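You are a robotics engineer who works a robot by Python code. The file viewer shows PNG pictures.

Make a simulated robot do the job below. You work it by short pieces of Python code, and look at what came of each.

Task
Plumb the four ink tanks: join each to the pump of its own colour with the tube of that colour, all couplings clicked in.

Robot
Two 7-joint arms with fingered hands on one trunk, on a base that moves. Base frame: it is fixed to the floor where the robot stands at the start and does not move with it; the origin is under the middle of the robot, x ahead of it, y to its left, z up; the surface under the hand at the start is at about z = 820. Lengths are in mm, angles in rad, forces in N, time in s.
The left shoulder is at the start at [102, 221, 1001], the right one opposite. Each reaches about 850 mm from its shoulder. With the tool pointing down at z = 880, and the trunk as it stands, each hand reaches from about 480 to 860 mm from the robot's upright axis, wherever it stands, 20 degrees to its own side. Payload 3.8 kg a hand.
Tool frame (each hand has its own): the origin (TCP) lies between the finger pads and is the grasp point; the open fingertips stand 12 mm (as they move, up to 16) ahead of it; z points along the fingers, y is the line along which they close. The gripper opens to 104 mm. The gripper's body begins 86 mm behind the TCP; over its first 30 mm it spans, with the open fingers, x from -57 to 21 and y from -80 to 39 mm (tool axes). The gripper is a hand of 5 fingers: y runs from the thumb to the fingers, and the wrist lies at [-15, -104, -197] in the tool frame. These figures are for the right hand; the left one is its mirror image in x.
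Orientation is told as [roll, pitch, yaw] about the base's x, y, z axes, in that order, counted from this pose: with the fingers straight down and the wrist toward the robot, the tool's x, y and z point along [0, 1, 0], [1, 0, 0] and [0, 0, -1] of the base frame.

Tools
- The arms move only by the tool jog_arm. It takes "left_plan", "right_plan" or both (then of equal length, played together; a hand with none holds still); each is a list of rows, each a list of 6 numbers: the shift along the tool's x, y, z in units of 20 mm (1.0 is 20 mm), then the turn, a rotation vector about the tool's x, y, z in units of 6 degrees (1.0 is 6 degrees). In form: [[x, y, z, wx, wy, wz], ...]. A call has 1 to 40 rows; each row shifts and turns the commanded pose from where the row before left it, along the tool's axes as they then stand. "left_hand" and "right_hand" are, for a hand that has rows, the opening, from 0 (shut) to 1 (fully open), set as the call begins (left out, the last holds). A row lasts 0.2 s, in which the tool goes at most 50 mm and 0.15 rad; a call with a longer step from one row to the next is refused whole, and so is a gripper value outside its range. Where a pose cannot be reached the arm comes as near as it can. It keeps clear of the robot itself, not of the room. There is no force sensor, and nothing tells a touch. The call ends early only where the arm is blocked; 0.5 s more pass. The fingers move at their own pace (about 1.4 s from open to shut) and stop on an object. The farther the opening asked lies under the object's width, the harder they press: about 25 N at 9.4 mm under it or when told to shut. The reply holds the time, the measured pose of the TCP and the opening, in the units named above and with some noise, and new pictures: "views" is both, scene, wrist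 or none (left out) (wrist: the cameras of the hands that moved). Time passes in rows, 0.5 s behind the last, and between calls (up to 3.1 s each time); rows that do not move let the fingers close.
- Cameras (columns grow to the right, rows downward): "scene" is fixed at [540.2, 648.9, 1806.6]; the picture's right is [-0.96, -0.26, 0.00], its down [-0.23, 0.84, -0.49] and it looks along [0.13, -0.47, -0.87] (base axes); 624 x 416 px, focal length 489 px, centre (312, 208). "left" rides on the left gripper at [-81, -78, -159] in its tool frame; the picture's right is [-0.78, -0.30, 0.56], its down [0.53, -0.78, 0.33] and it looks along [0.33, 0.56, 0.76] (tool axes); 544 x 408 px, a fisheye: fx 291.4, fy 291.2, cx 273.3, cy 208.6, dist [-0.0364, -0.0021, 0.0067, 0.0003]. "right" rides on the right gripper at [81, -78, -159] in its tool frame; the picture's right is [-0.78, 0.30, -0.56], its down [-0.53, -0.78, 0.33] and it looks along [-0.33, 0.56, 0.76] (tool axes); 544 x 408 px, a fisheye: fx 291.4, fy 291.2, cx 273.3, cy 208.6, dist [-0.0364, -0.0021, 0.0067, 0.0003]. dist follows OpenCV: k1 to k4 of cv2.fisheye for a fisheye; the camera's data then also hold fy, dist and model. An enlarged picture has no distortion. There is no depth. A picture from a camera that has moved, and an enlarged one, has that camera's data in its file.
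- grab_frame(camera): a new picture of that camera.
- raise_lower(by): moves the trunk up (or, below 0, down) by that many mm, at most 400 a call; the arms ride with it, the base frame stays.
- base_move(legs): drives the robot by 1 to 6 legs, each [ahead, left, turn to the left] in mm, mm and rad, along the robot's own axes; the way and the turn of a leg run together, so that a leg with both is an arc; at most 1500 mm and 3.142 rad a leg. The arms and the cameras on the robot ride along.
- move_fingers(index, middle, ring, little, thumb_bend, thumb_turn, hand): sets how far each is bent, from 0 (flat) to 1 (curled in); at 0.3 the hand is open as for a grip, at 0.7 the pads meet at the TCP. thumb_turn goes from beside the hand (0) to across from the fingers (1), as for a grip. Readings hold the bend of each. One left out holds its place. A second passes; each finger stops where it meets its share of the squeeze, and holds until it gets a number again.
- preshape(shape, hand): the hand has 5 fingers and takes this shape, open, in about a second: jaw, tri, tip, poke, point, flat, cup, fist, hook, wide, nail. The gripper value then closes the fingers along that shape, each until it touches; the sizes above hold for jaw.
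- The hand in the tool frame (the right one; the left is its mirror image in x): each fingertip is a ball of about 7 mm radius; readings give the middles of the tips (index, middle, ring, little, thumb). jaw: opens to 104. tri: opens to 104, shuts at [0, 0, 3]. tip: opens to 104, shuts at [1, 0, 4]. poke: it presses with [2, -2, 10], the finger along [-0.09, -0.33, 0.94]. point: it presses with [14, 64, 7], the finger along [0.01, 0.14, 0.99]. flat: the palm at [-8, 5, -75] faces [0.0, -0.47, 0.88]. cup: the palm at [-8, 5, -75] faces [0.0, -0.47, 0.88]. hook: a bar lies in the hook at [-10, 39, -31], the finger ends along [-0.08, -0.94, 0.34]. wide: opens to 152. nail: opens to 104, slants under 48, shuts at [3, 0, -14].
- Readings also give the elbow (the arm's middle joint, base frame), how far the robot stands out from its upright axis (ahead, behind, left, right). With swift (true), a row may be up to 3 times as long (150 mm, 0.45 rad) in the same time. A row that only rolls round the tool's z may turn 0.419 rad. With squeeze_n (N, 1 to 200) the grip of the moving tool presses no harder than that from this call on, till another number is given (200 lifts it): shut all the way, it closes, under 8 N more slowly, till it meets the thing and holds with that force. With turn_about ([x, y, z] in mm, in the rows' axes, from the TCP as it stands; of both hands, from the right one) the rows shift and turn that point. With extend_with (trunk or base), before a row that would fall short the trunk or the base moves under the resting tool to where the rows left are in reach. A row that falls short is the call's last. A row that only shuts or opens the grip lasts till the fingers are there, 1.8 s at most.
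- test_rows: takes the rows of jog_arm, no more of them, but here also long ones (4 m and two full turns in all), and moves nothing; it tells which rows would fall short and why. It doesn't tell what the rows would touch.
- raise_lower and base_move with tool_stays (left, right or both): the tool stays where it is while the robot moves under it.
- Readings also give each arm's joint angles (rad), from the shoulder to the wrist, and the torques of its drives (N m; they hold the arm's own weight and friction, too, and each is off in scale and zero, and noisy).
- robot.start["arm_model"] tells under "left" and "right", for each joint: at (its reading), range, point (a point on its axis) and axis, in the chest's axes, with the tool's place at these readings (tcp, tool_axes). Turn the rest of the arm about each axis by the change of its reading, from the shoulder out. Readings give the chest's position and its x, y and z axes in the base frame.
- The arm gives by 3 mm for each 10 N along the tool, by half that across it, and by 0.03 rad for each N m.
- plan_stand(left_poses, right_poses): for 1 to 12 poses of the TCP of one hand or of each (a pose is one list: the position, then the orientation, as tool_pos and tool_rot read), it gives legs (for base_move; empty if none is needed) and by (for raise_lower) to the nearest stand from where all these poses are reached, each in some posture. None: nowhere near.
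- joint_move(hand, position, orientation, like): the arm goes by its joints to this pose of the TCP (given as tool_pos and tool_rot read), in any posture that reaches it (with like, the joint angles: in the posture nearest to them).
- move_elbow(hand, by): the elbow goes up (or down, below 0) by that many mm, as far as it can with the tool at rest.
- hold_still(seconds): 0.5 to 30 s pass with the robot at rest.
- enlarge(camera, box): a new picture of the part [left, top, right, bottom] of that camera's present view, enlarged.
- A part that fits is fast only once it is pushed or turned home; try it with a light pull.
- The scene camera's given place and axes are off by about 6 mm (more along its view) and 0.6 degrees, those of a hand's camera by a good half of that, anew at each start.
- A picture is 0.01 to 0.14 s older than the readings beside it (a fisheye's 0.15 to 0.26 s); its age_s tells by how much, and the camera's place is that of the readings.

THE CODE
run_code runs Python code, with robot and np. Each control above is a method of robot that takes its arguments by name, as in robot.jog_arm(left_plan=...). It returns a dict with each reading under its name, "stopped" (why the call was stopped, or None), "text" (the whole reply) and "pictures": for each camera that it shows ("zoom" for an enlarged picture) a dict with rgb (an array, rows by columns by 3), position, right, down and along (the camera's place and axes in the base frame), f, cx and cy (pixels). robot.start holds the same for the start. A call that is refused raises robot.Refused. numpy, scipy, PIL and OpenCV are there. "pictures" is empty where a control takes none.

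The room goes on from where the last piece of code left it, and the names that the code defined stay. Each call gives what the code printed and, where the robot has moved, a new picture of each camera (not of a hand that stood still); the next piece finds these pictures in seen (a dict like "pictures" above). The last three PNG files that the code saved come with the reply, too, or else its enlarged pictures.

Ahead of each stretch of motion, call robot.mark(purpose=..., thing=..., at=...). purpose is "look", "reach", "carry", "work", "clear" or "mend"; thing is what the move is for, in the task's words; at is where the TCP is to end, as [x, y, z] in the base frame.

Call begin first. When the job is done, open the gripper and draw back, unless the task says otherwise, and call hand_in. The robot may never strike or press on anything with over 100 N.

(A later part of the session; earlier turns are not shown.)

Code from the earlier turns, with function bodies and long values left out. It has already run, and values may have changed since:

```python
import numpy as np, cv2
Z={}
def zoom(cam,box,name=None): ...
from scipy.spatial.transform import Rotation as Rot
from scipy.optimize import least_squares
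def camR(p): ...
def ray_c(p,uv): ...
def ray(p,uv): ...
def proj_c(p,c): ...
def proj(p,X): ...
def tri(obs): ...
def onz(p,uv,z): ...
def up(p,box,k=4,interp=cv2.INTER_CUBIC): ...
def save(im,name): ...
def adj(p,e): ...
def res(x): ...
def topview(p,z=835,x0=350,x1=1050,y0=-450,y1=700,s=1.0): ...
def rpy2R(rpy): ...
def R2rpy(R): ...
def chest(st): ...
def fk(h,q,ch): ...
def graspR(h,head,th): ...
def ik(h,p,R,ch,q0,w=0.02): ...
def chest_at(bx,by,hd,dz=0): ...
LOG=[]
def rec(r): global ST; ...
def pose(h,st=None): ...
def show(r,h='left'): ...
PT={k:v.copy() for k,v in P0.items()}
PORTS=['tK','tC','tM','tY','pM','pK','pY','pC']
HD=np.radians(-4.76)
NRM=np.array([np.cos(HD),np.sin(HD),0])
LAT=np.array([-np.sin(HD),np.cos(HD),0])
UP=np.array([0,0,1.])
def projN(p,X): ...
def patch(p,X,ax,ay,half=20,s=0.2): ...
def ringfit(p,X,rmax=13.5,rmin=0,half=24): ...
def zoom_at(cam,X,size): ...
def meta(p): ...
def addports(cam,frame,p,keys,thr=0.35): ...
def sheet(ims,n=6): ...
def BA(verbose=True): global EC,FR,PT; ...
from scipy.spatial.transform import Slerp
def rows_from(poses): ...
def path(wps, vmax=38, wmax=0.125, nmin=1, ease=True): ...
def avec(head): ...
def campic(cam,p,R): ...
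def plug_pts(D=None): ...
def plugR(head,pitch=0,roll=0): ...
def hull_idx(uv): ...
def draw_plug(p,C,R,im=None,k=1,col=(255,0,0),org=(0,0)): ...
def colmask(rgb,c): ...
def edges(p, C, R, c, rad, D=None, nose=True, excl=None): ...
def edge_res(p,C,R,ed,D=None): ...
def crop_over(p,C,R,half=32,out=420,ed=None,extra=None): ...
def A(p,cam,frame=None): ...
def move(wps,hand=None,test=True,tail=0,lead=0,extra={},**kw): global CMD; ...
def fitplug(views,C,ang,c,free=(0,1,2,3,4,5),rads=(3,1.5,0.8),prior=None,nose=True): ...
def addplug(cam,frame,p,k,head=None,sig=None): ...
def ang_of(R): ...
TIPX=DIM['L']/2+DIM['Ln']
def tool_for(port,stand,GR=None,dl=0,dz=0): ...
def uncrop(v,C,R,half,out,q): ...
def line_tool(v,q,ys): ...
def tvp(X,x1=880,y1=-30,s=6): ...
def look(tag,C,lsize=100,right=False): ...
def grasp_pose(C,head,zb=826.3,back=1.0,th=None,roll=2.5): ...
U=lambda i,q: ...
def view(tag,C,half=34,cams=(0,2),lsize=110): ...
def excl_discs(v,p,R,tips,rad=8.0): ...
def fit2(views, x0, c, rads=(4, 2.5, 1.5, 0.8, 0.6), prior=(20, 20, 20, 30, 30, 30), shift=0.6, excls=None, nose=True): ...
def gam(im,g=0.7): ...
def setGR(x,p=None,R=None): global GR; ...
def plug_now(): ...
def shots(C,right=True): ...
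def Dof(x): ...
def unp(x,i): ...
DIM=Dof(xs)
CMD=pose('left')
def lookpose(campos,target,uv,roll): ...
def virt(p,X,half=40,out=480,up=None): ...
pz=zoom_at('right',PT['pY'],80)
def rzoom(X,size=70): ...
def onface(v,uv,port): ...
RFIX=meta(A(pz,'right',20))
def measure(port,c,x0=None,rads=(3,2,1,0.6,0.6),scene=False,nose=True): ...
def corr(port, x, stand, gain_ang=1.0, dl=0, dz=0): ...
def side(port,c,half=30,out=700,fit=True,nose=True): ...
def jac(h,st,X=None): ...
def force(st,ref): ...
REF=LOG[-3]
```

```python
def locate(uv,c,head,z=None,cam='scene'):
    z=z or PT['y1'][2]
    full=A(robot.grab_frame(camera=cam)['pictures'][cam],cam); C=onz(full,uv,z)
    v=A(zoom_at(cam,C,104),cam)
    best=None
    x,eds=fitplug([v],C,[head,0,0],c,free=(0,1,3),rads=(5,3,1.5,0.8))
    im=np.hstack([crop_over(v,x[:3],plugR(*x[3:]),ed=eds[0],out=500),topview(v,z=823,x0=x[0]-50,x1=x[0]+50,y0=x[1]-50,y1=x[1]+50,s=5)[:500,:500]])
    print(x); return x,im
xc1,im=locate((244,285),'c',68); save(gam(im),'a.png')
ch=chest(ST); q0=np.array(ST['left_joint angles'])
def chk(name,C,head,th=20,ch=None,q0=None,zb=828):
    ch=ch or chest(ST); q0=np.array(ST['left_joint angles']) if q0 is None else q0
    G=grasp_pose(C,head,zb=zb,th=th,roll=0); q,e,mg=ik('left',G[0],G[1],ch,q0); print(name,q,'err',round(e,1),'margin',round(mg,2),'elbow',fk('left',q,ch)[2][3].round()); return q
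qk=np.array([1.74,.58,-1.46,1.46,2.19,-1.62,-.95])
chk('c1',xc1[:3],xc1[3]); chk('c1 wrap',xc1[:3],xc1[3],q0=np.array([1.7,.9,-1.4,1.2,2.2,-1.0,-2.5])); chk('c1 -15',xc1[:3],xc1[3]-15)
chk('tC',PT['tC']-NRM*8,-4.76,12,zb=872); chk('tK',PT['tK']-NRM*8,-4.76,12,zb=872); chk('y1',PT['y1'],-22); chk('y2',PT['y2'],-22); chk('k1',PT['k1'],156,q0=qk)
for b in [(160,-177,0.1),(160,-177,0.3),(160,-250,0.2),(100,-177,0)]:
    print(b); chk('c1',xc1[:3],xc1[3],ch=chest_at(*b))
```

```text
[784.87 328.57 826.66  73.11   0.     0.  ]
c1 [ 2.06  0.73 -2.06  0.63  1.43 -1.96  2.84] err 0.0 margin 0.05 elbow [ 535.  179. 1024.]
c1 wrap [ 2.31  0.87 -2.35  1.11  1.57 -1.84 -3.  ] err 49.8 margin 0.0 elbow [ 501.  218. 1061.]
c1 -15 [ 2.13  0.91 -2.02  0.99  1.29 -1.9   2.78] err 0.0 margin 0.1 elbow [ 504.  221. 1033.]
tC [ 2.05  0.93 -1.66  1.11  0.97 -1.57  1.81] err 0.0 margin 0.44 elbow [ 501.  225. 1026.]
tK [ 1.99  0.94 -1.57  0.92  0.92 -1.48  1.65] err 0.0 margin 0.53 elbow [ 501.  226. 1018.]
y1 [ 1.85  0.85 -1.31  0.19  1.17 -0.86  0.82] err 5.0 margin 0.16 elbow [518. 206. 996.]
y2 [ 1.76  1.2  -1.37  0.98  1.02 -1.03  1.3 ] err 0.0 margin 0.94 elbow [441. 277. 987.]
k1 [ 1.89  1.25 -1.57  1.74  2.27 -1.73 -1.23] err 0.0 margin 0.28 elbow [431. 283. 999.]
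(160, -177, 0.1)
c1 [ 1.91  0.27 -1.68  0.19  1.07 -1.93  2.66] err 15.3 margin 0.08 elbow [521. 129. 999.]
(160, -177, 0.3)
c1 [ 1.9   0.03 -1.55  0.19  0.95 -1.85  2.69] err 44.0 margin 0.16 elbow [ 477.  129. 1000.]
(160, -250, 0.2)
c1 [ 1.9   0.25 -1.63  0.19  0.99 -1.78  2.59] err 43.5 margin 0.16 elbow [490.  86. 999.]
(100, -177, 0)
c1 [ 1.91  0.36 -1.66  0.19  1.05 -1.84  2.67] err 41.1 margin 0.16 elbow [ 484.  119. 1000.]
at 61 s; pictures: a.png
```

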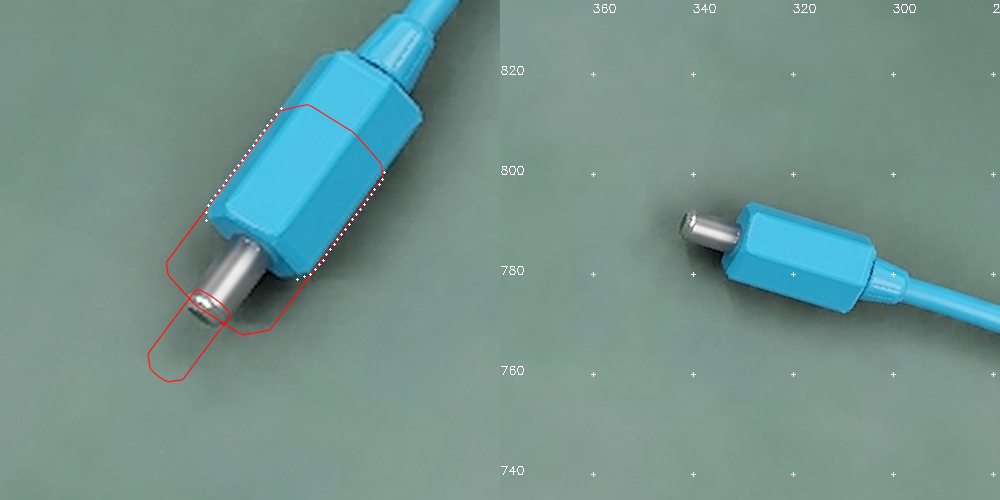

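```python
def blob(v,C,c,head,z=None):
    s=4; tv_=patch(v,np.array([C[0],C[1],z or PT['y1'][2]]),np.array([1.,0,0]),np.array([0,1.,0]),half=35,s=1/s)[0]
    m=(cv2.GaussianBlur(colmask(tv_,c),(0,0),1.5)>0.5).astype('u1') if c!='k' else (cv2.GaussianBlur(tv_.astype('f4')[...,1]-tv_.astype('f4')[...,0],(0,0),2)<5).astype('u1')
    m=cv2.morphologyEx(m,cv2.MORPH_OPEN,cv2.getStructuringElement(cv2.MORPH_ELLIPSE,(12*s+1,12*s+1)))
    n,lab,stt,cen=cv2.connectedComponentsWithStats(m); i=1+np.argmin(np.linalg.norm(cen[1:]-35*s,axis=1))
    pts=np.argwhere(lab==i)[:,::-1]/s-35; w,V=np.linalg.eigh(np.cov(pts.T)); d=V[:,1]
    if d@avec(head)[:2]<0: d=-d
    return np.array([C[0]+pts[:,0].mean(),C[1]+pts[:,1].mean(),z or PT['y1'][2]]),np.degrees(np.arctan2(d[1],d[0]))
def locate(C,c,head,cam='scene',size=104):
    z=PT['y1'][2]
    if len(C)==2: C=onz(A(robot.grab_frame(camera=cam)['pictures'][cam],cam),C,z)
    v=A(zoom_at(cam,C,size),cam); C,head=blob(v,C,c,head)
    x,eds=fitplug([v],C,[head,0,0],c,free=(0,1,3),rads=(2.5,1.5,0.8))
    im=np.hstack([crop_over(v,x[:3],plugR(*x[3:]),ed=eds[0],out=500),cv2.resize(topview(v,z=823,x0=x[0]-50,x1=x[0]+50,y0=x[1]-50,y1=x[1]+50,s=5),(500,500))])
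    print('plug',x); return x,im
xc1,im=locate((244,285),'c',68); save(gam(im),'a.png')
TIP=np.array([-2.6,-1.4,-14.0])
for hd in (72,68,64):
    G=grasp_pose(xc1[:3],hd,zb=827.5,back=1.5,roll=1)
    rel=(CMD[0]+NRM*2,CMD[1]); up1=(CMD[0]-NRM*22+UP*40,CMD[1])
    wps=[rel,(CMD[0]-NRM*8+UP*18,CMD[1]),(np.array([800,-110,915.]),graspR('left',0,16)),(np.array([760,180,900.]),graspR('left',45,20)),(G[0]+[0,0,35],G[1])]
    pl=path([CMD]+wps+[G]); print(hd,len(pl),'wrist',G[0]+G[1]@np.array([15,-104,-197.]),robot.test_rows(left_plan=rows_from(pl))['text'].split('\n')[0])
```

```text
plug [782.38 320.29 826.66  73.71   0.     0.  ]
72 19 wrist [857.78 211.02 991.63] every row is in reach
68 19 wrist [849.97 206.02 991.63] every row is in reach
64 19 wrist [841.84 201.59 991.63] every row is in reach
at 61 s; pictures: scene, a.png
```

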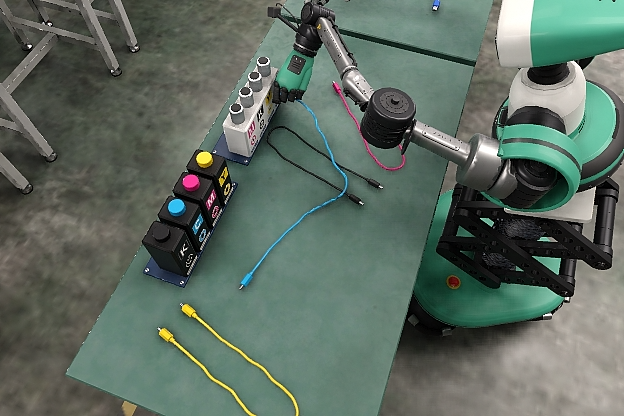

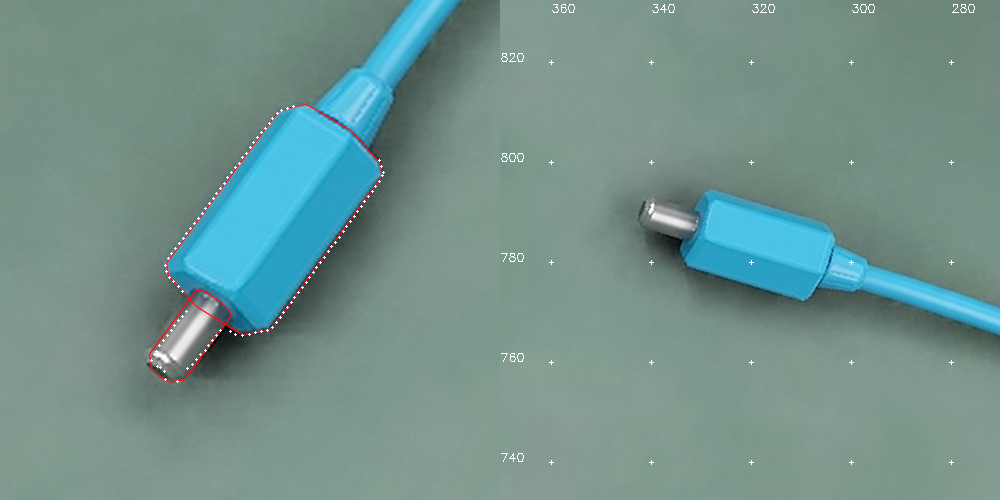

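```python
def release(opening=0.30,fw=2.0):
    global CMD
    p0,R0_=CMD
    pl=[CMD,(p0+NRM*fw,R0_),(p0+NRM*fw,R0_),(p0+NRM*(fw-1)+UP*3,R0_),(p0-NRM*3+UP*12,R0_),(p0-NRM*12+UP*28,R0_)]
    robot.mark(purpose='clear',thing='coupling',at=[float(v) for v in pl[-1][0]])
    r=rec(robot.jog_arm(left_plan=rows_from(pl),left_hand=opening)); CMD=pl[-1]; show(r); return r
r=release()
hd=69; G=grasp_pose(xc1[:3],hd,zb=827.5,back=1.5,roll=1)
robot.mark(purpose='reach',thing='cyan tube, second coupling',at=[float(v) for v in G[0]])
r=move([(np.array([800,-110,912.]),graspR('left',0,16)),(np.array([760,190,895.]),graspR('left',47,20)),(G[0]+[0,0,30],G[1])])
x,im=locate(xc1[:3],'c',73,cam='left'); 
zs=zoom('scene',[150,130,330,250]); zr=rzoom(np.array([860,200,950.]),110); zp=rzoom(PT['pC'],70)
save(gam(im),'a.png'); save(np.hstack([gam(virt(zr,[860,200,950.],half=110,out=416)['rgb']),gam(virt(zp,PT['pC']-NRM*14,half=30,out=416)['rgb']),zs['rgb']]),'b.png')
```

```text
t 62.2 stopped None pos [839.5, -164.0, 884.9] rot [-0.221, -0.005, 1.465] gap 30.7
 q [2.098, 0.093, -1.667, 0.993, 1.182, -1.974, 2.398] elbow [570.7, -1.5, 1054.6] tau [17.32, 0.15, 5.62, -1.4, -0.61, -0.43, -0.04]
 tips [[-1.1, 23.1, -14.4], [8.7, -4.3, -48.2], [24.9, -7.3, -55.4], [36.0, -8.1, -62.5], [-2.6, -23.6, -14.5]] bend [0.7, 0.93, 0.96, 0.97, 0.5, 1.0]
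16 rows; meas-cmd [ 0.16  2.23 -0.38] [-0.13  0.15 -0.  ]
t 66.1 stopped None pos [781.3, 323.9, 843.1] rot [-0.346, -0.019, 2.775] gap 31.1
 q [2.241, 0.719, -2.337, 0.759, 1.606, -1.929, 2.826] elbow [526.3, 186.0, 1059.6] tau [15.05, -3.55, 3.83, -3.32, -0.55, -0.5, -0.05]
 tips [[-1.1, 23.1, -14.4], [8.6, -4.1, -47.0], [25.7, -7.0, -55.5], [35.5, -7.7, -62.0], [-2.6, -23.6, -14.5]] bend [0.7, 0.93, 0.95, 0.96, 0.5, 1.0]
plug [781.79 327.2  826.66  16.33   0.     0.  ]
at 66 s; pictures: scene, left, a.png, b.png
```

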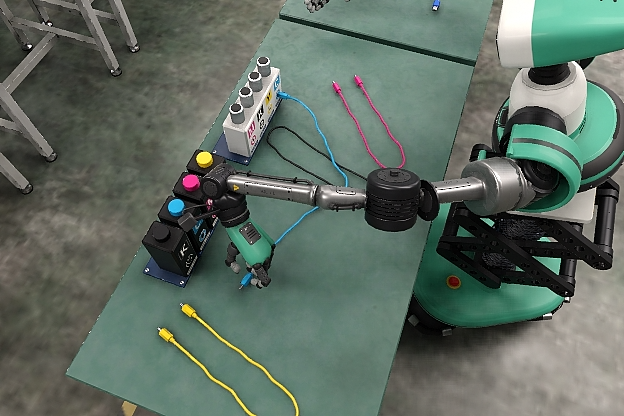

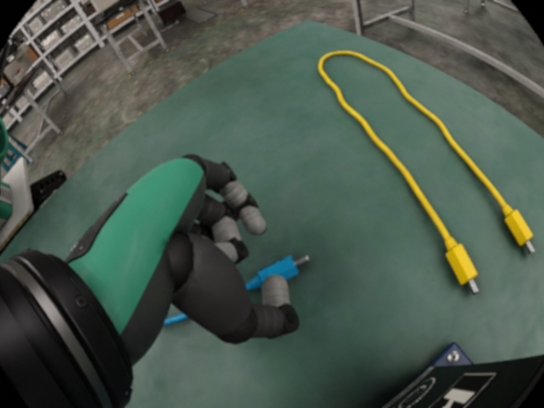

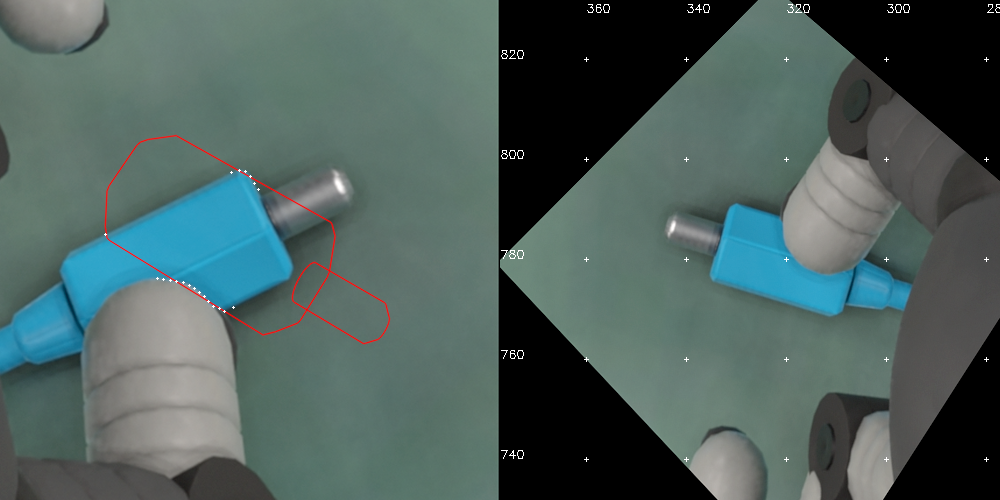

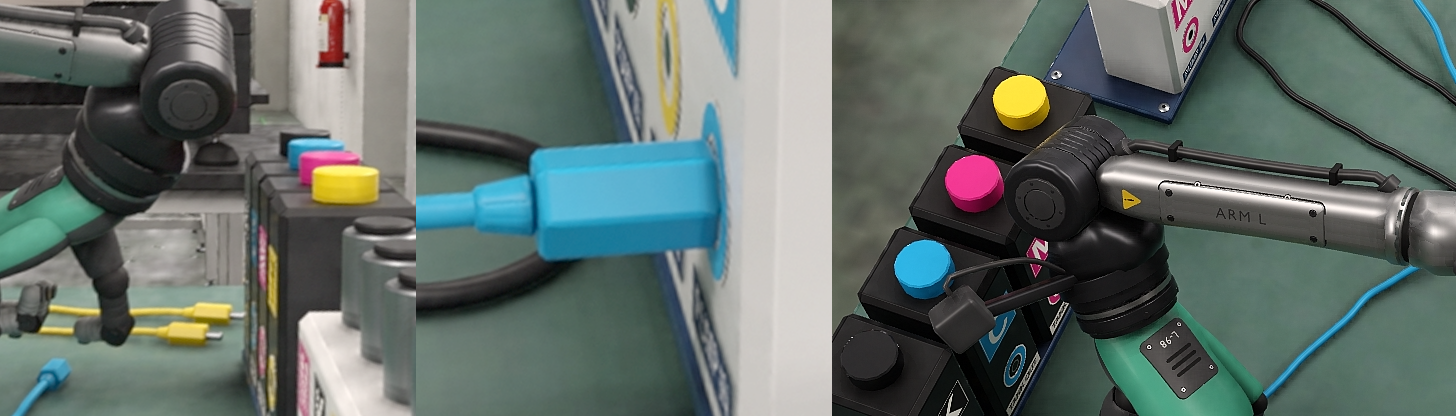

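```python
def refine(x0,c,cam='left',size=110):
    v=A(zoom_at(cam,x0[:3],size),cam)
    x,eds=fitplug([v],np.r_[x0[:2],PT['y1'][2]],[x0[3],0,0],c,free=(0,1,3),rads=(3,2,1,0.7))
    print('refined',x,'shift',x[:4]-x0[:4]); return x,crop_over(v,x[:3],plugR(*x[3:]),ed=eds[0],out=500)
x,im=refine(xc1,'c'); save(gam(im),'b.png')
def descend(x,hd,back=2.0,zb=827.3,roll=0.5,th=None):
    # the plug's place is taken relative to the hand as it stands
    p,R=pose('left'); G=grasp_pose(x[:3],hd,zb=zb,back=back,roll=roll,th=th); off=CMD[0]-p; off[2]=0; off*=0.5
    G=(G[0]+off,G[1]); return move([(G[0]+[0,0,10],G[1]),G],vmax=10)
r=descend(x,70.0)
vs=view('g13',x[:3],cams=(0,1))
```

```text
refined [781.66 320.47 826.66  72.81   0.     0.  ] shift [-0.71  0.18  0.   -0.9 ]
5 rows; meas-cmd [1.33 1.4  2.43] [ 0.19  0.19 -0.09]
t 67.3 stopped None pos [781.6, 321.6, 815.7] rot [-0.351, -0.013, 2.791] gap 31.2
 q [2.183, 0.724, -2.314, 0.763, 1.609, -1.892, 2.876] elbow [528.5, 181.8, 1045.1] tau [14.28, -2.81, 3.73, -3.38, -0.32, -0.49, -0.12]
 tips [[-1.1, 23.1, -14.4], [8.6, -4.1, -47.0], [25.7, -7.0, -55.5], [35.5, -7.7, -62.0], [-2.6, -23.6, -14.5]] bend [0.7, 0.93, 0.95, 0.96, 0.5, 1.0]
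balls [array([758.73, 325.79, 829.9 ]), array([803.07, 311.04, 829.9 ])]
at 67 s; pictures: scene, left, b.png, a.png
```

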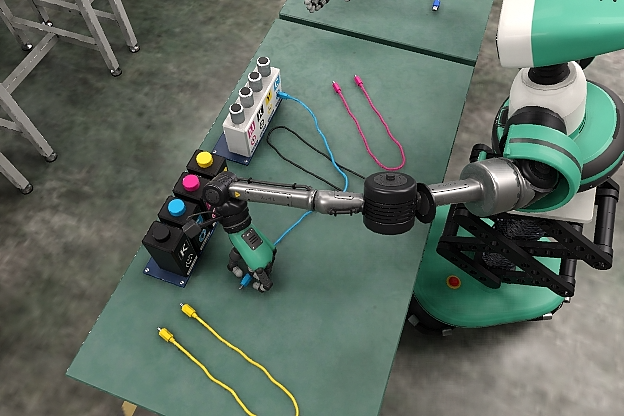

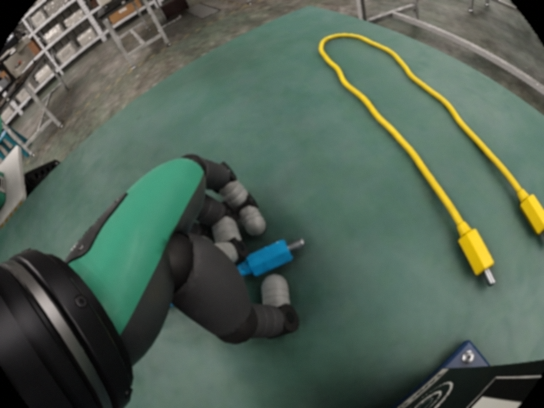

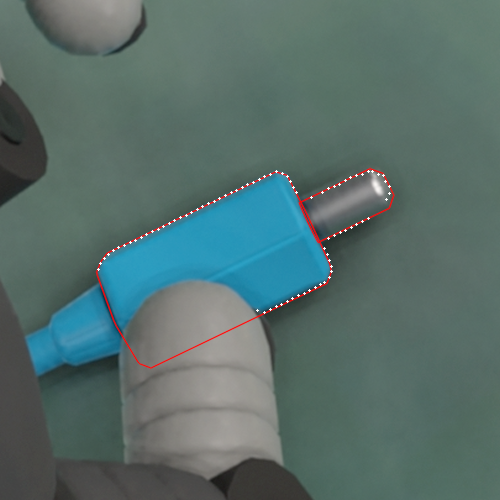

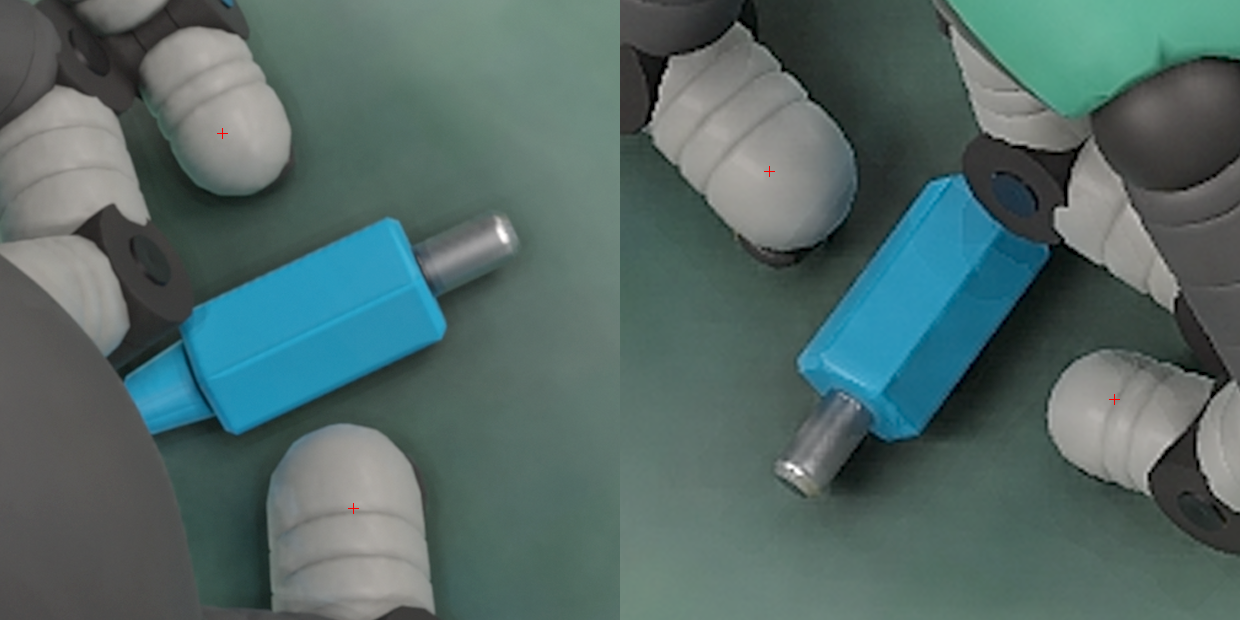

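```python
def grip(thing,at):
    global CMD
    r=rec(robot.jog_arm(left_plan=[[0]*6],left_hand=0.0,squeeze_n=5)); t=np.array(r['left_fingertips']); print('shut: tips',t[0],t[4],'sep',round(t[0,1]-t[4,1],1))
    if not 21<t[0,1]-t[4,1]<31: print('unexpected width'); return False
    robot.mark(purpose='carry',thing=thing,at=[float(v) for v in at])
    r=move([(CMD[0]+[0,0,16],CMD[1])],vmax=8,ease=False)
    r=move([(CMD[0]+[0,0,20],CMD[1])],vmax=6,hand=0.0,extra=dict(squeeze_n=25))
    return True
GR0=dict(C=np.array([-3.5,-0.5,-8.5]),R=graspR('left',0,13).T@plugR(0))
ok=grip('cyan tube to the cyan tank',PT['tC']-NRM*40)
GR=dict(GR0); x0=plug_now()
V=[A(zoom_at('left',x0[:3],100),'left'),A(zoom_at('scene',x0[:3],104),'scene')]
x,ims=fit2(V,x0,'c',rads=(4,2.5,1.5,0.8,0.6),shift=0.8); print(x); setGR(x); save(gam(np.hstack(ims)),'a.png')
```

```text
shut: tips [ -4.4  12.5 -13.7] [ -2.8 -14.7 -15.3] sep 27.2
3 rows; meas-cmd [0.53 0.2  0.03] [ 0.08  0.23 -0.09]
t 70.1 stopped None pos [780.8, 320.4, 829.3] rot [-0.349, -0.013, 2.791] gap 10.4
 q [2.21, 0.726, -2.307, 0.764, 1.597, -1.92, 2.862] elbow [525.3, 181.7, 1051.4] tau [15.57, -3.49, 3.8, -3.53, -0.6, -0.68, -0.05]
 tips [[-4.2, 12.0, -12.3], [8.5, -3.0, -56.6], [25.3, -6.1, -64.0], [36.8, -5.6, -69.2], [-2.8, -14.7, -15.3]] bend [0.74, 1.0, 1.0, 1.0, 0.5, 1.0]
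5 rows; meas-cmd [-0.07  0.4   1.63] [ 0.08  0.23 -0.09]
t 71.5 stopped None pos [780.2, 320.6, 850.9] rot [-0.349, -0.013, 2.791] gap 6.7
 q [2.241, 0.724, -2.3, 0.757, 1.581, -1.955, 2.841] elbow [525.0, 183.7, 1058.2] tau [15.22, -2.61, 3.73, -3.19, -0.64, -0.53, -0.05]
 tips [[-3.4, 10.4, -12.7], [8.7, -2.5, -59.1], [25.1, -4.0, -66.0], [36.5, -5.3, -70.6], [-3.4, -14.5, -15.1]] bend [0.74, 1.0, 1.0, 1.0, 0.5, 1.0]
[782.09 320.12 857.02  70.85   7.6   -1.53   0.    -0.    -1.32  -0.58]
in hand: C [-2.28 -1.86 -5.71] tip [-25.86  -1.42  -0.52] theta_eff 12.4 yaw 1.0
at 72 s; pictures: scene, left, a.png
```

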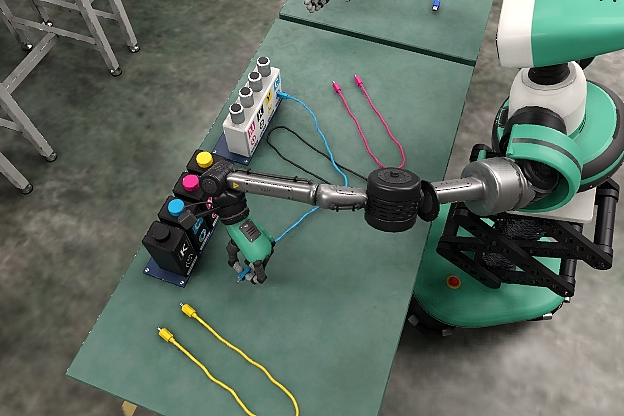

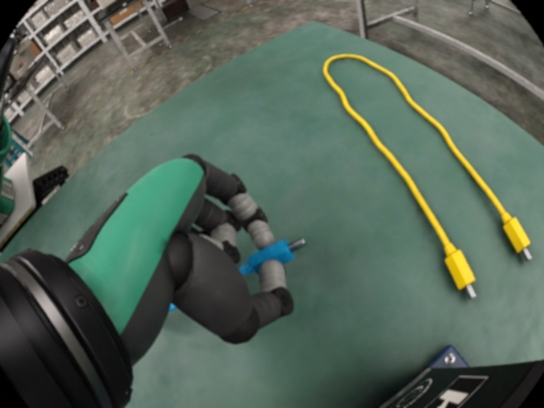

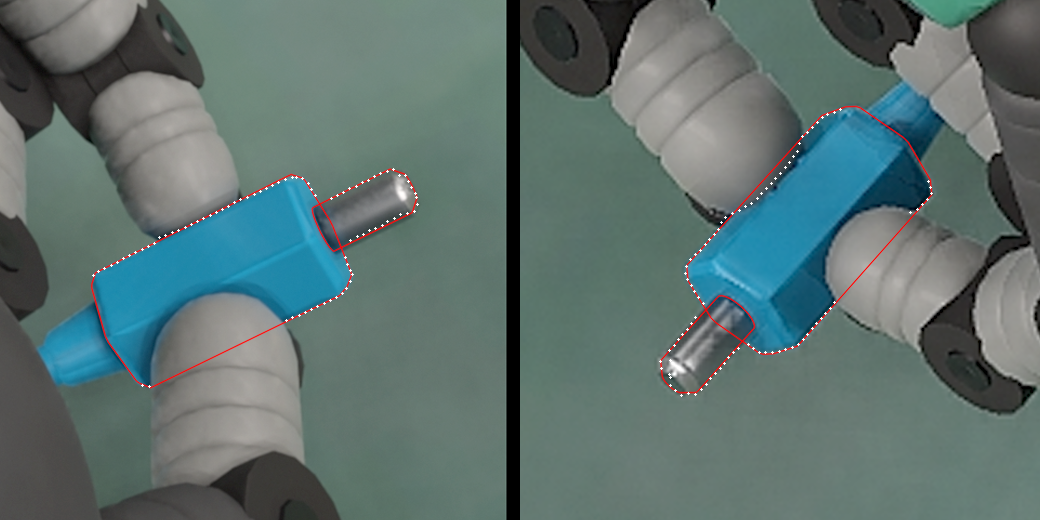

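```python
GR['C']=np.array([-2.9,-2.3,-7.6])
Gp=tool_for('tC',20); print(Gp[0])
mid=(np.array([805,290,868.]),Slerp([0,1],Rot.from_matrix([CMD[1],Gp[1]]))(0.55).as_matrix())
robot.mark(purpose='carry',thing='cyan tube to the cyan tank',at=[float(v) for v in Gp[0]])
r=move([mid,Gp],vmax=14,wmax=0.115)
REF=ST
Xc=PT['tC']-NRM*25; zr=rzoom(Xc); vr=virt(zr,Xc,half=60,out=900)
im=vr['rgb'].copy()
for k in PORTS:
    q=projN(vr,PT[k]); cv2.drawMarker(im,(int(round(q[0])),int(round(q[1]))),(0,255,0),0,8)
save(gam(im,0.6),'a.png'); zl=zoom('left',[205,185,345,325]); save(gam(zl['rgb']),'b.png')
zs=zoom_at('scene',Xc,104); save(zs['rgb'],'c.png')
```

```text
[851.63 268.77 859.39]
13 rows; meas-cmd [ 2.37  1.33 -0.79] [ 0.   -0.08 -0.1 ]
t 74.6 stopped None pos [854.0, 270.1, 858.6] rot [-0.218, 0.001, 1.468] gap 6.7
 q [2.395, 1.026, -2.143, 1.332, 1.168, -1.477, 1.929] elbow [463.5, 247.5, 1064.3] tau [13.59, -4.65, 7.31, -1.46, -0.84, 0.03, 0.01]
 tips [[-3.4, 10.4, -12.7], [8.7, -2.5, -59.1], [25.1, -4.0, -66.0], [36.5, -5.3, -70.6], [-3.8, -13.9, -14.6]] bend [0.74, 1.0, 1.0, 1.0, 0.5, 1.0]
at 75 s; pictures: scene, left, a.png, b.png, c.png
```

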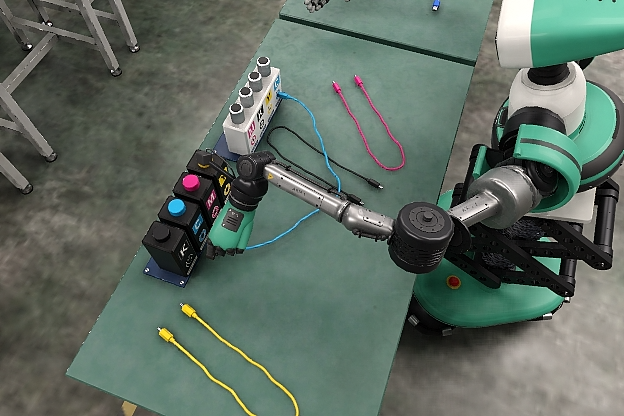

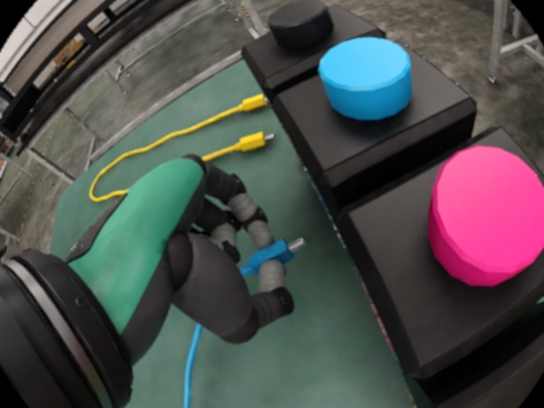

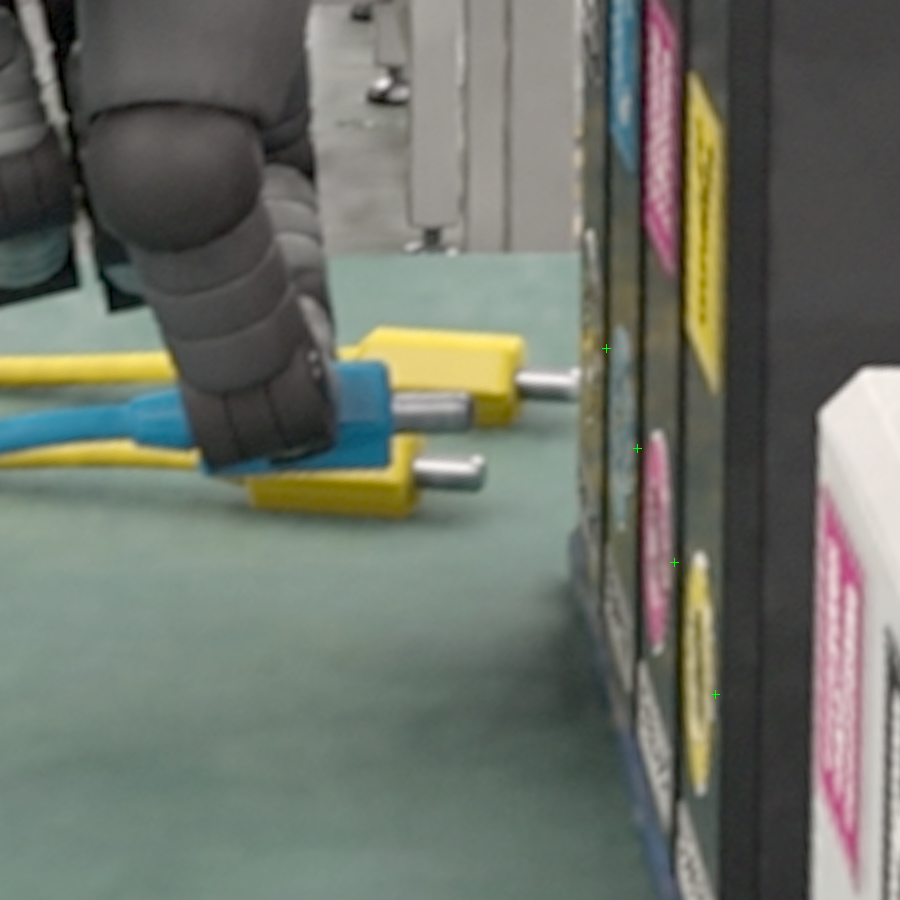

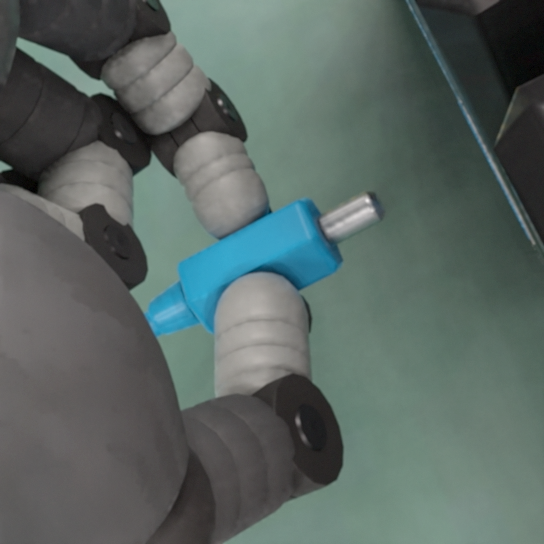

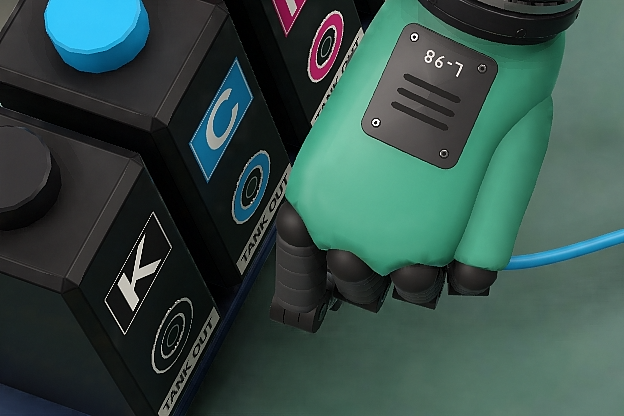

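```python
def rotcam(p,d_pred,d_act):
    # turn camera p so that what it took for direction d_act becomes d_pred
    v=np.cross(d_act,d_pred); Rc=Rot.from_rotvec(v).as_matrix(); q=dict(p)
    q['right'],q['down'],q['along']=(Rc@camR(p)).T; return q
zr_ref=rotcam(zr,ray(vr,(674,562))[1],ray(vr,(674-16.5,562-20.5))[1])
pz_ref=dict(pz); pz_ref.update({k:RFIX[k] for k in('position','right','down','along')})
REFV={'t':zr_ref,'p':pz_ref}
def register(z,port,verbose=True):
    ref=REFV[port[0]]; X=PT[port]+NRM*2+UP*8
    a=virt(ref,X,half=40,out=400); b=virt(z,X,half=40,out=400)
    def feat(im):
        f=np.log(im.astype('f4')+15); return cv2.GaussianBlur(f,(0,0),1.2)-cv2.GaussianBlur(f,(0,0),6)
    fa,fb=feat(a['rgb']),feat(b['rgb']); x0_,x1_,y0_,y1_=185,330,40,360
    cc=cv2.matchTemplate(fb[y0_-36:y1_+36,x0_-36:x1_+36],fa[y0_:y1_,x0_:x1_],cv2.TM_CCOEFF_NORMED)
    j,i=np.unravel_index(cc.argmax(),cc.shape); j=min(max(j,1),71); i=min(max(i,1),71)
    sub=lambda m,c,p_:0.5*(m-p_)/(m-2*c+p_)
    dx=i-36+sub(cc[j,i-1],cc[j,i],cc[j,i+1]); dy=j-36+sub(cc[j-1,i],cc[j,i],cc[j+1,i])
    if verbose: print('registered',round(dx/5,2),round(dy/5,2),'mm, ncc',round(float(cc.max()),2))
    return rotcam(z,ray(a,(220,200))[1],ray(b,(220+dx,200+dy))[1])
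def measure(port,c,x0=None,rads=(4,2.5,1.5,0.8,0.6,0.6),nose=True,prior=(20,20,20,30,30,30)):
    x0=plug_now() if x0 is None else x0; Xc=x0[:3]+NRM*10
    zr_=register(rzoom(PT[port]-NRM*15+UP*5,80 if port[0]=='p' else 70),port)
    vr=virt(zr_,Xc,half=45,out=540); vl=A(zoom_at('left',x0[:3],100),'left'); V=[vl,vr]
    x,ims=fit2(V,x0,c,rads=rads,shift=0.5,nose=nose,prior=prior); print(x); setGR(x)
    tip=x[:3]+plugR(*x[3:6])[:,0]*TIPX; print('tip-port (n,l,z)',np.array([(tip-PT[port])@v for v in (NRM,LAT,UP)]),'dyaw',round(x[3]-np.degrees(HD),1),'pitch',round(x[4],1))
    ims.append(crop_over(vr,Xc+NRM*6,np.zeros((3,3)),half=36,out=520,extra=[(PT[port],(0,255,0)),(tip,(255,0,0))]))
    save(gam(np.hstack(ims)),'a.png'); return x,V
def side(port,half=26,out=600):
    x0=plug_now(); Xc=PT[port]-NRM*12; vr=virt(register(rzoom(Xc+UP*5,80 if port[0]=='p' else 70),port),Xc,half=half,out=out)
    tip0=x0[:3]+plugR(*x0[3:6])[:,0]*TIPX; print('pred tip-port (n,l,z)',np.array([(tip0-PT[port])@v for v in (NRM,LAT,UP)]),'ang',x0[3:5],'F',force(ST,REF))
    im=vr['rgb'].copy(); draw_plug(vr,PT[port]-NRM*DIM['L']/2,plugR(np.degrees(HD)),im,col=(0,255,0))
    for t in (-1,1):
        a_,b_=[projN(vr,PT[port]+NRM*s_)+[0,t*2.75*out/2/half] for s_ in(-16,0)]; cv2.line(im,tuple(np.round(a_).astype(int)),tuple(np.round(b_).astype(int)),(255,0,0),1)
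    zl=zoom('left',[225,205,325,305])['rgb']
    save(gam(np.hstack([im,vr['rgb'],cv2.resize(zl,(out,out))]),0.6),'a.png'); return vr
x,V=measure('tC','c')
```

```text
registered -2.2 -2.75 mm, ncc 0.97
[850.51 274.73 854.17  -4.35   2.11 -17.38  -0.     0.     2.84 -12.79]
in hand: C [4.81 4.25 3.47] tip [-18.94   4.9    7.82] theta_eff 10.4 yaw 1.5
tip-port (n,l,z) [-22.78   8.33 -12.38] dyaw 0.4 pitch 2.1
at 75 s; pictures: a.png
```

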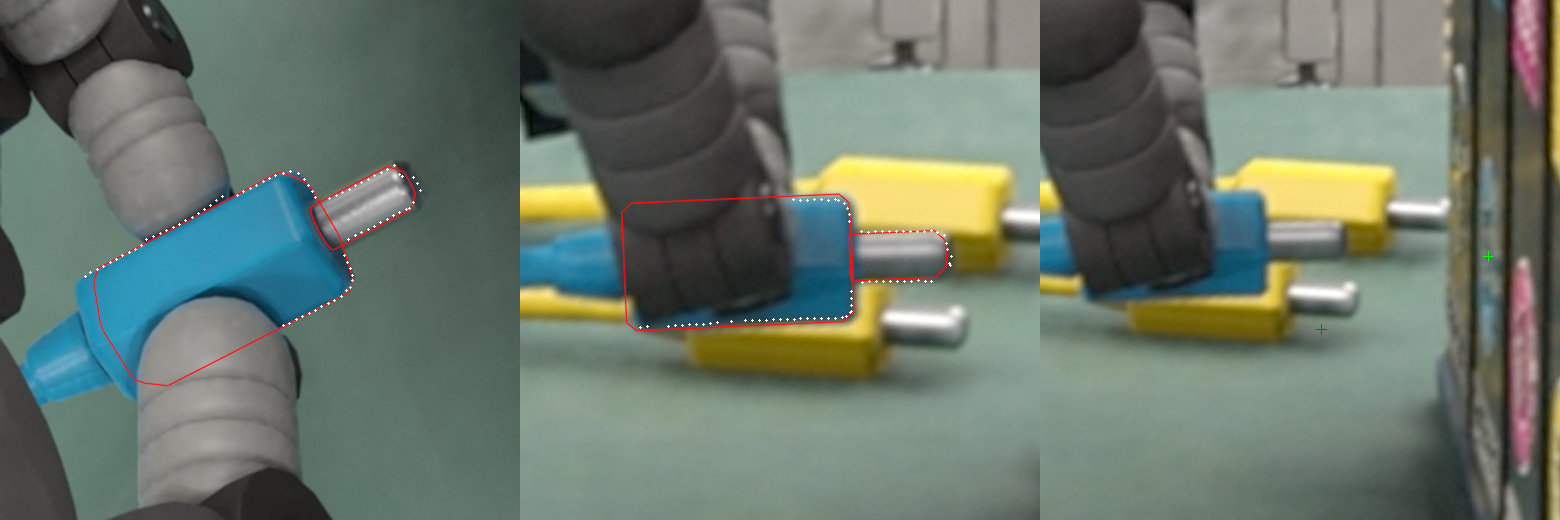

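```python
def fit2(views,x0,c,rads=(4,2.5,1.5,0.8,0.6),prior=(5,5,5,3,3,4),shift=(0.8,0.01),excls=None,nose=True):
    n=len(views); x=np.r_[x0[:6],np.zeros(2*n)].astype(float); xi=x.copy()
    sh=list(shift) if hasattr(shift,'__len__') else [shift,shift]
    sig=np.r_[prior,[1e-3]*2,sh*(n-1)]
    def cen(x,i): return x[:3]+camR(views[i])[:,:2]@x[6+2*i:8+2*i]
    for it,rad in enumerate(rads):
        eds=[edges(v,cen(x,i),plugR(*x[3:6]),c,rad,nose=nose,excl=excls[i] if excls else None) for i,v in enumerate(views)]
        fs=max(0.2,rad/4); s_=sig.copy()
        if it==0: s_[3:6]=0.2
        def f(z):
            e=np.concatenate([edge_res(v,cen(z,i),plugR(*z[3:6]),eds[i]) for i,v in enumerate(views)])
            return np.r_[np.sign(e)*fs*np.sqrt(np.log1p((e/fs)**2)),0.5*(z-xi)/s_]
        x=least_squares(f,x,max_nfev=25,diff_step=None,x_scale=np.minimum(s_,1)).x
    ims=[crop_over(v,cen(x,i),plugR(*x[3:6]),ed=eds[i],out=520,half=30) for i,v in enumerate(views)]
    return x,ims
def measure(port,c,x0=None,rads=(4,2.5,1.5,0.8,0.6,0.6),nose=True,prior=(5,5,5,3,3,4)):
    x0=plug_now() if x0 is None else x0; Xc=x0[:3]+NRM*10
    zr_=register(rzoom(PT[port]-NRM*15+UP*5,80 if port[0]=='p' else 70),port)
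    vr=virt(zr_,Xc,half=45,out=540); vl=A(zoom_at('left',x0[:3],100),'left'); V=[vl,vr]
    x,ims=fit2(V,x0,c,rads=rads,nose=nose,prior=prior); print(x); setGR(x)
    tip=x[:3]+plugR(*x[3:6])[:,0]*TIPX; print('tip-port (n,l,z)',np.array([(tip-PT[port])@v for v in (NRM,LAT,UP)]),'dyaw',round(x[3]-np.degrees(HD),1),'pitch',round(x[4],1))
    ims.append(crop_over(vr,Xc+NRM*6,np.zeros((3,3)),half=36,out=520,extra=[(PT[port],(0,255,0)),(tip,(255,0,0))]))
    save(gam(np.hstack(ims)),'a.png'); return x,V
GR=dict(C=np.array([-2.9,-2.3,-8.6]),R=graspR('left',0,12.4).T@plugR(1,0,-2))
x,V=measure('tC','c')
```

```text
registered -2.2 -2.74 mm, ncc 0.97
[852.54 267.02 869.7   -4.4    0.62  -4.91   0.     0.    -0.11  -0.  ]
in hand: C [ -1.29  -3.22 -11.08] tip [-24.92  -2.6   -6.11] theta_eff 11.9 yaw 1.5
tip-port (n,l,z) [-20.1    0.8    2.52] dyaw 0.4 pitch 0.6
at 75 s; pictures: a.png
```

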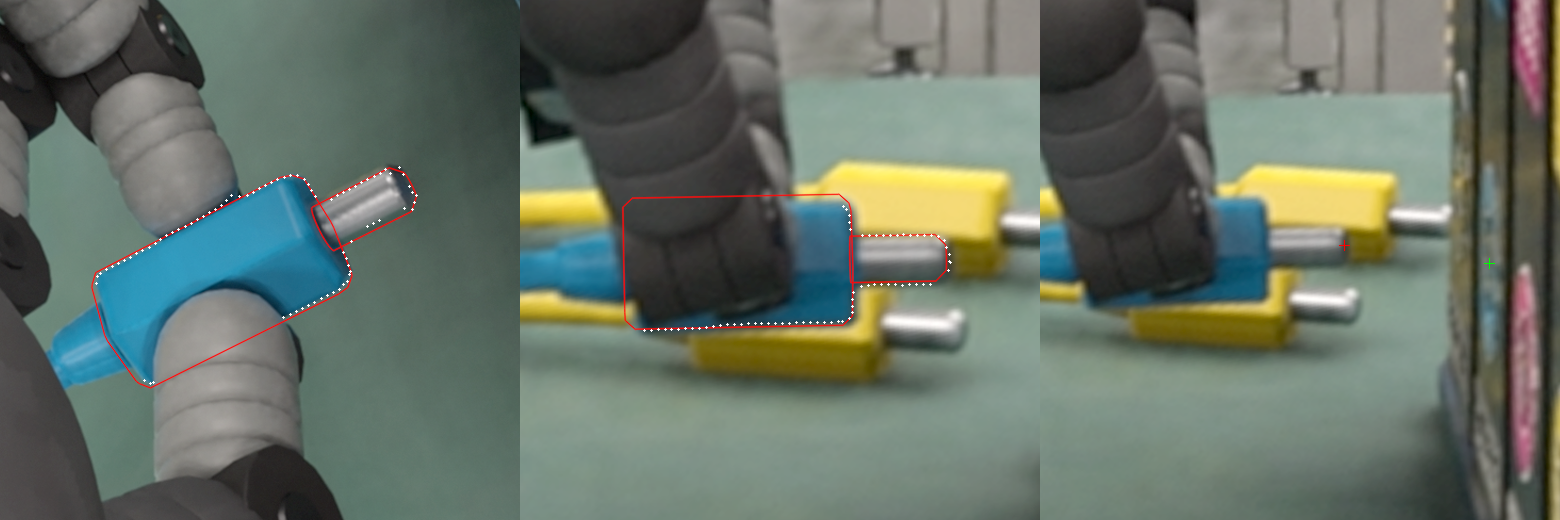

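```python
zr_raw=zoom_at('right',PT['tC']-NRM*15+UP*5,70)
a_=A(zr_raw,'right'); b_=register(a_,'tC')
print('reported right cam now',zr_raw['position'],'at frame 20',pz['position'],np.degrees(Rot.from_matrix(camR(zr_raw)@camR(pz).T).as_rotvec()))
# cap tops from earlier views
def capfit(v,X,r0=13.5):
    im,g=patch(v,X,np.array([1.,0,0]),np.array([0,1.,0]),half=24,s=0.15); return im
caps={k:PT[k]+NRM*27+UP*112 for k in ['tC','tM','tY']}
zl=A(zoom('left',[300,20,544,300]),'left'); zs=A(zoom('scene',[135,140,239,260]),'scene')
Vv=[A(Z['r_tank'],'right',0),A(Z['l_tank'],'left',0),zs,zl]
save(gam(sheet([capfit(v,caps[k]) for k in ['tC','tM'] for v in Vv],4)),'a.png')
```

```text
registered 0.36 -1.52 mm, ncc 0.97
reported right cam now [ 769.5 -589.6 1075.7] at frame 20 [ 770.4 -590.2 1076.2] [-0.06  0.04 -0.12]
at 75 s; pictures: a.png
```

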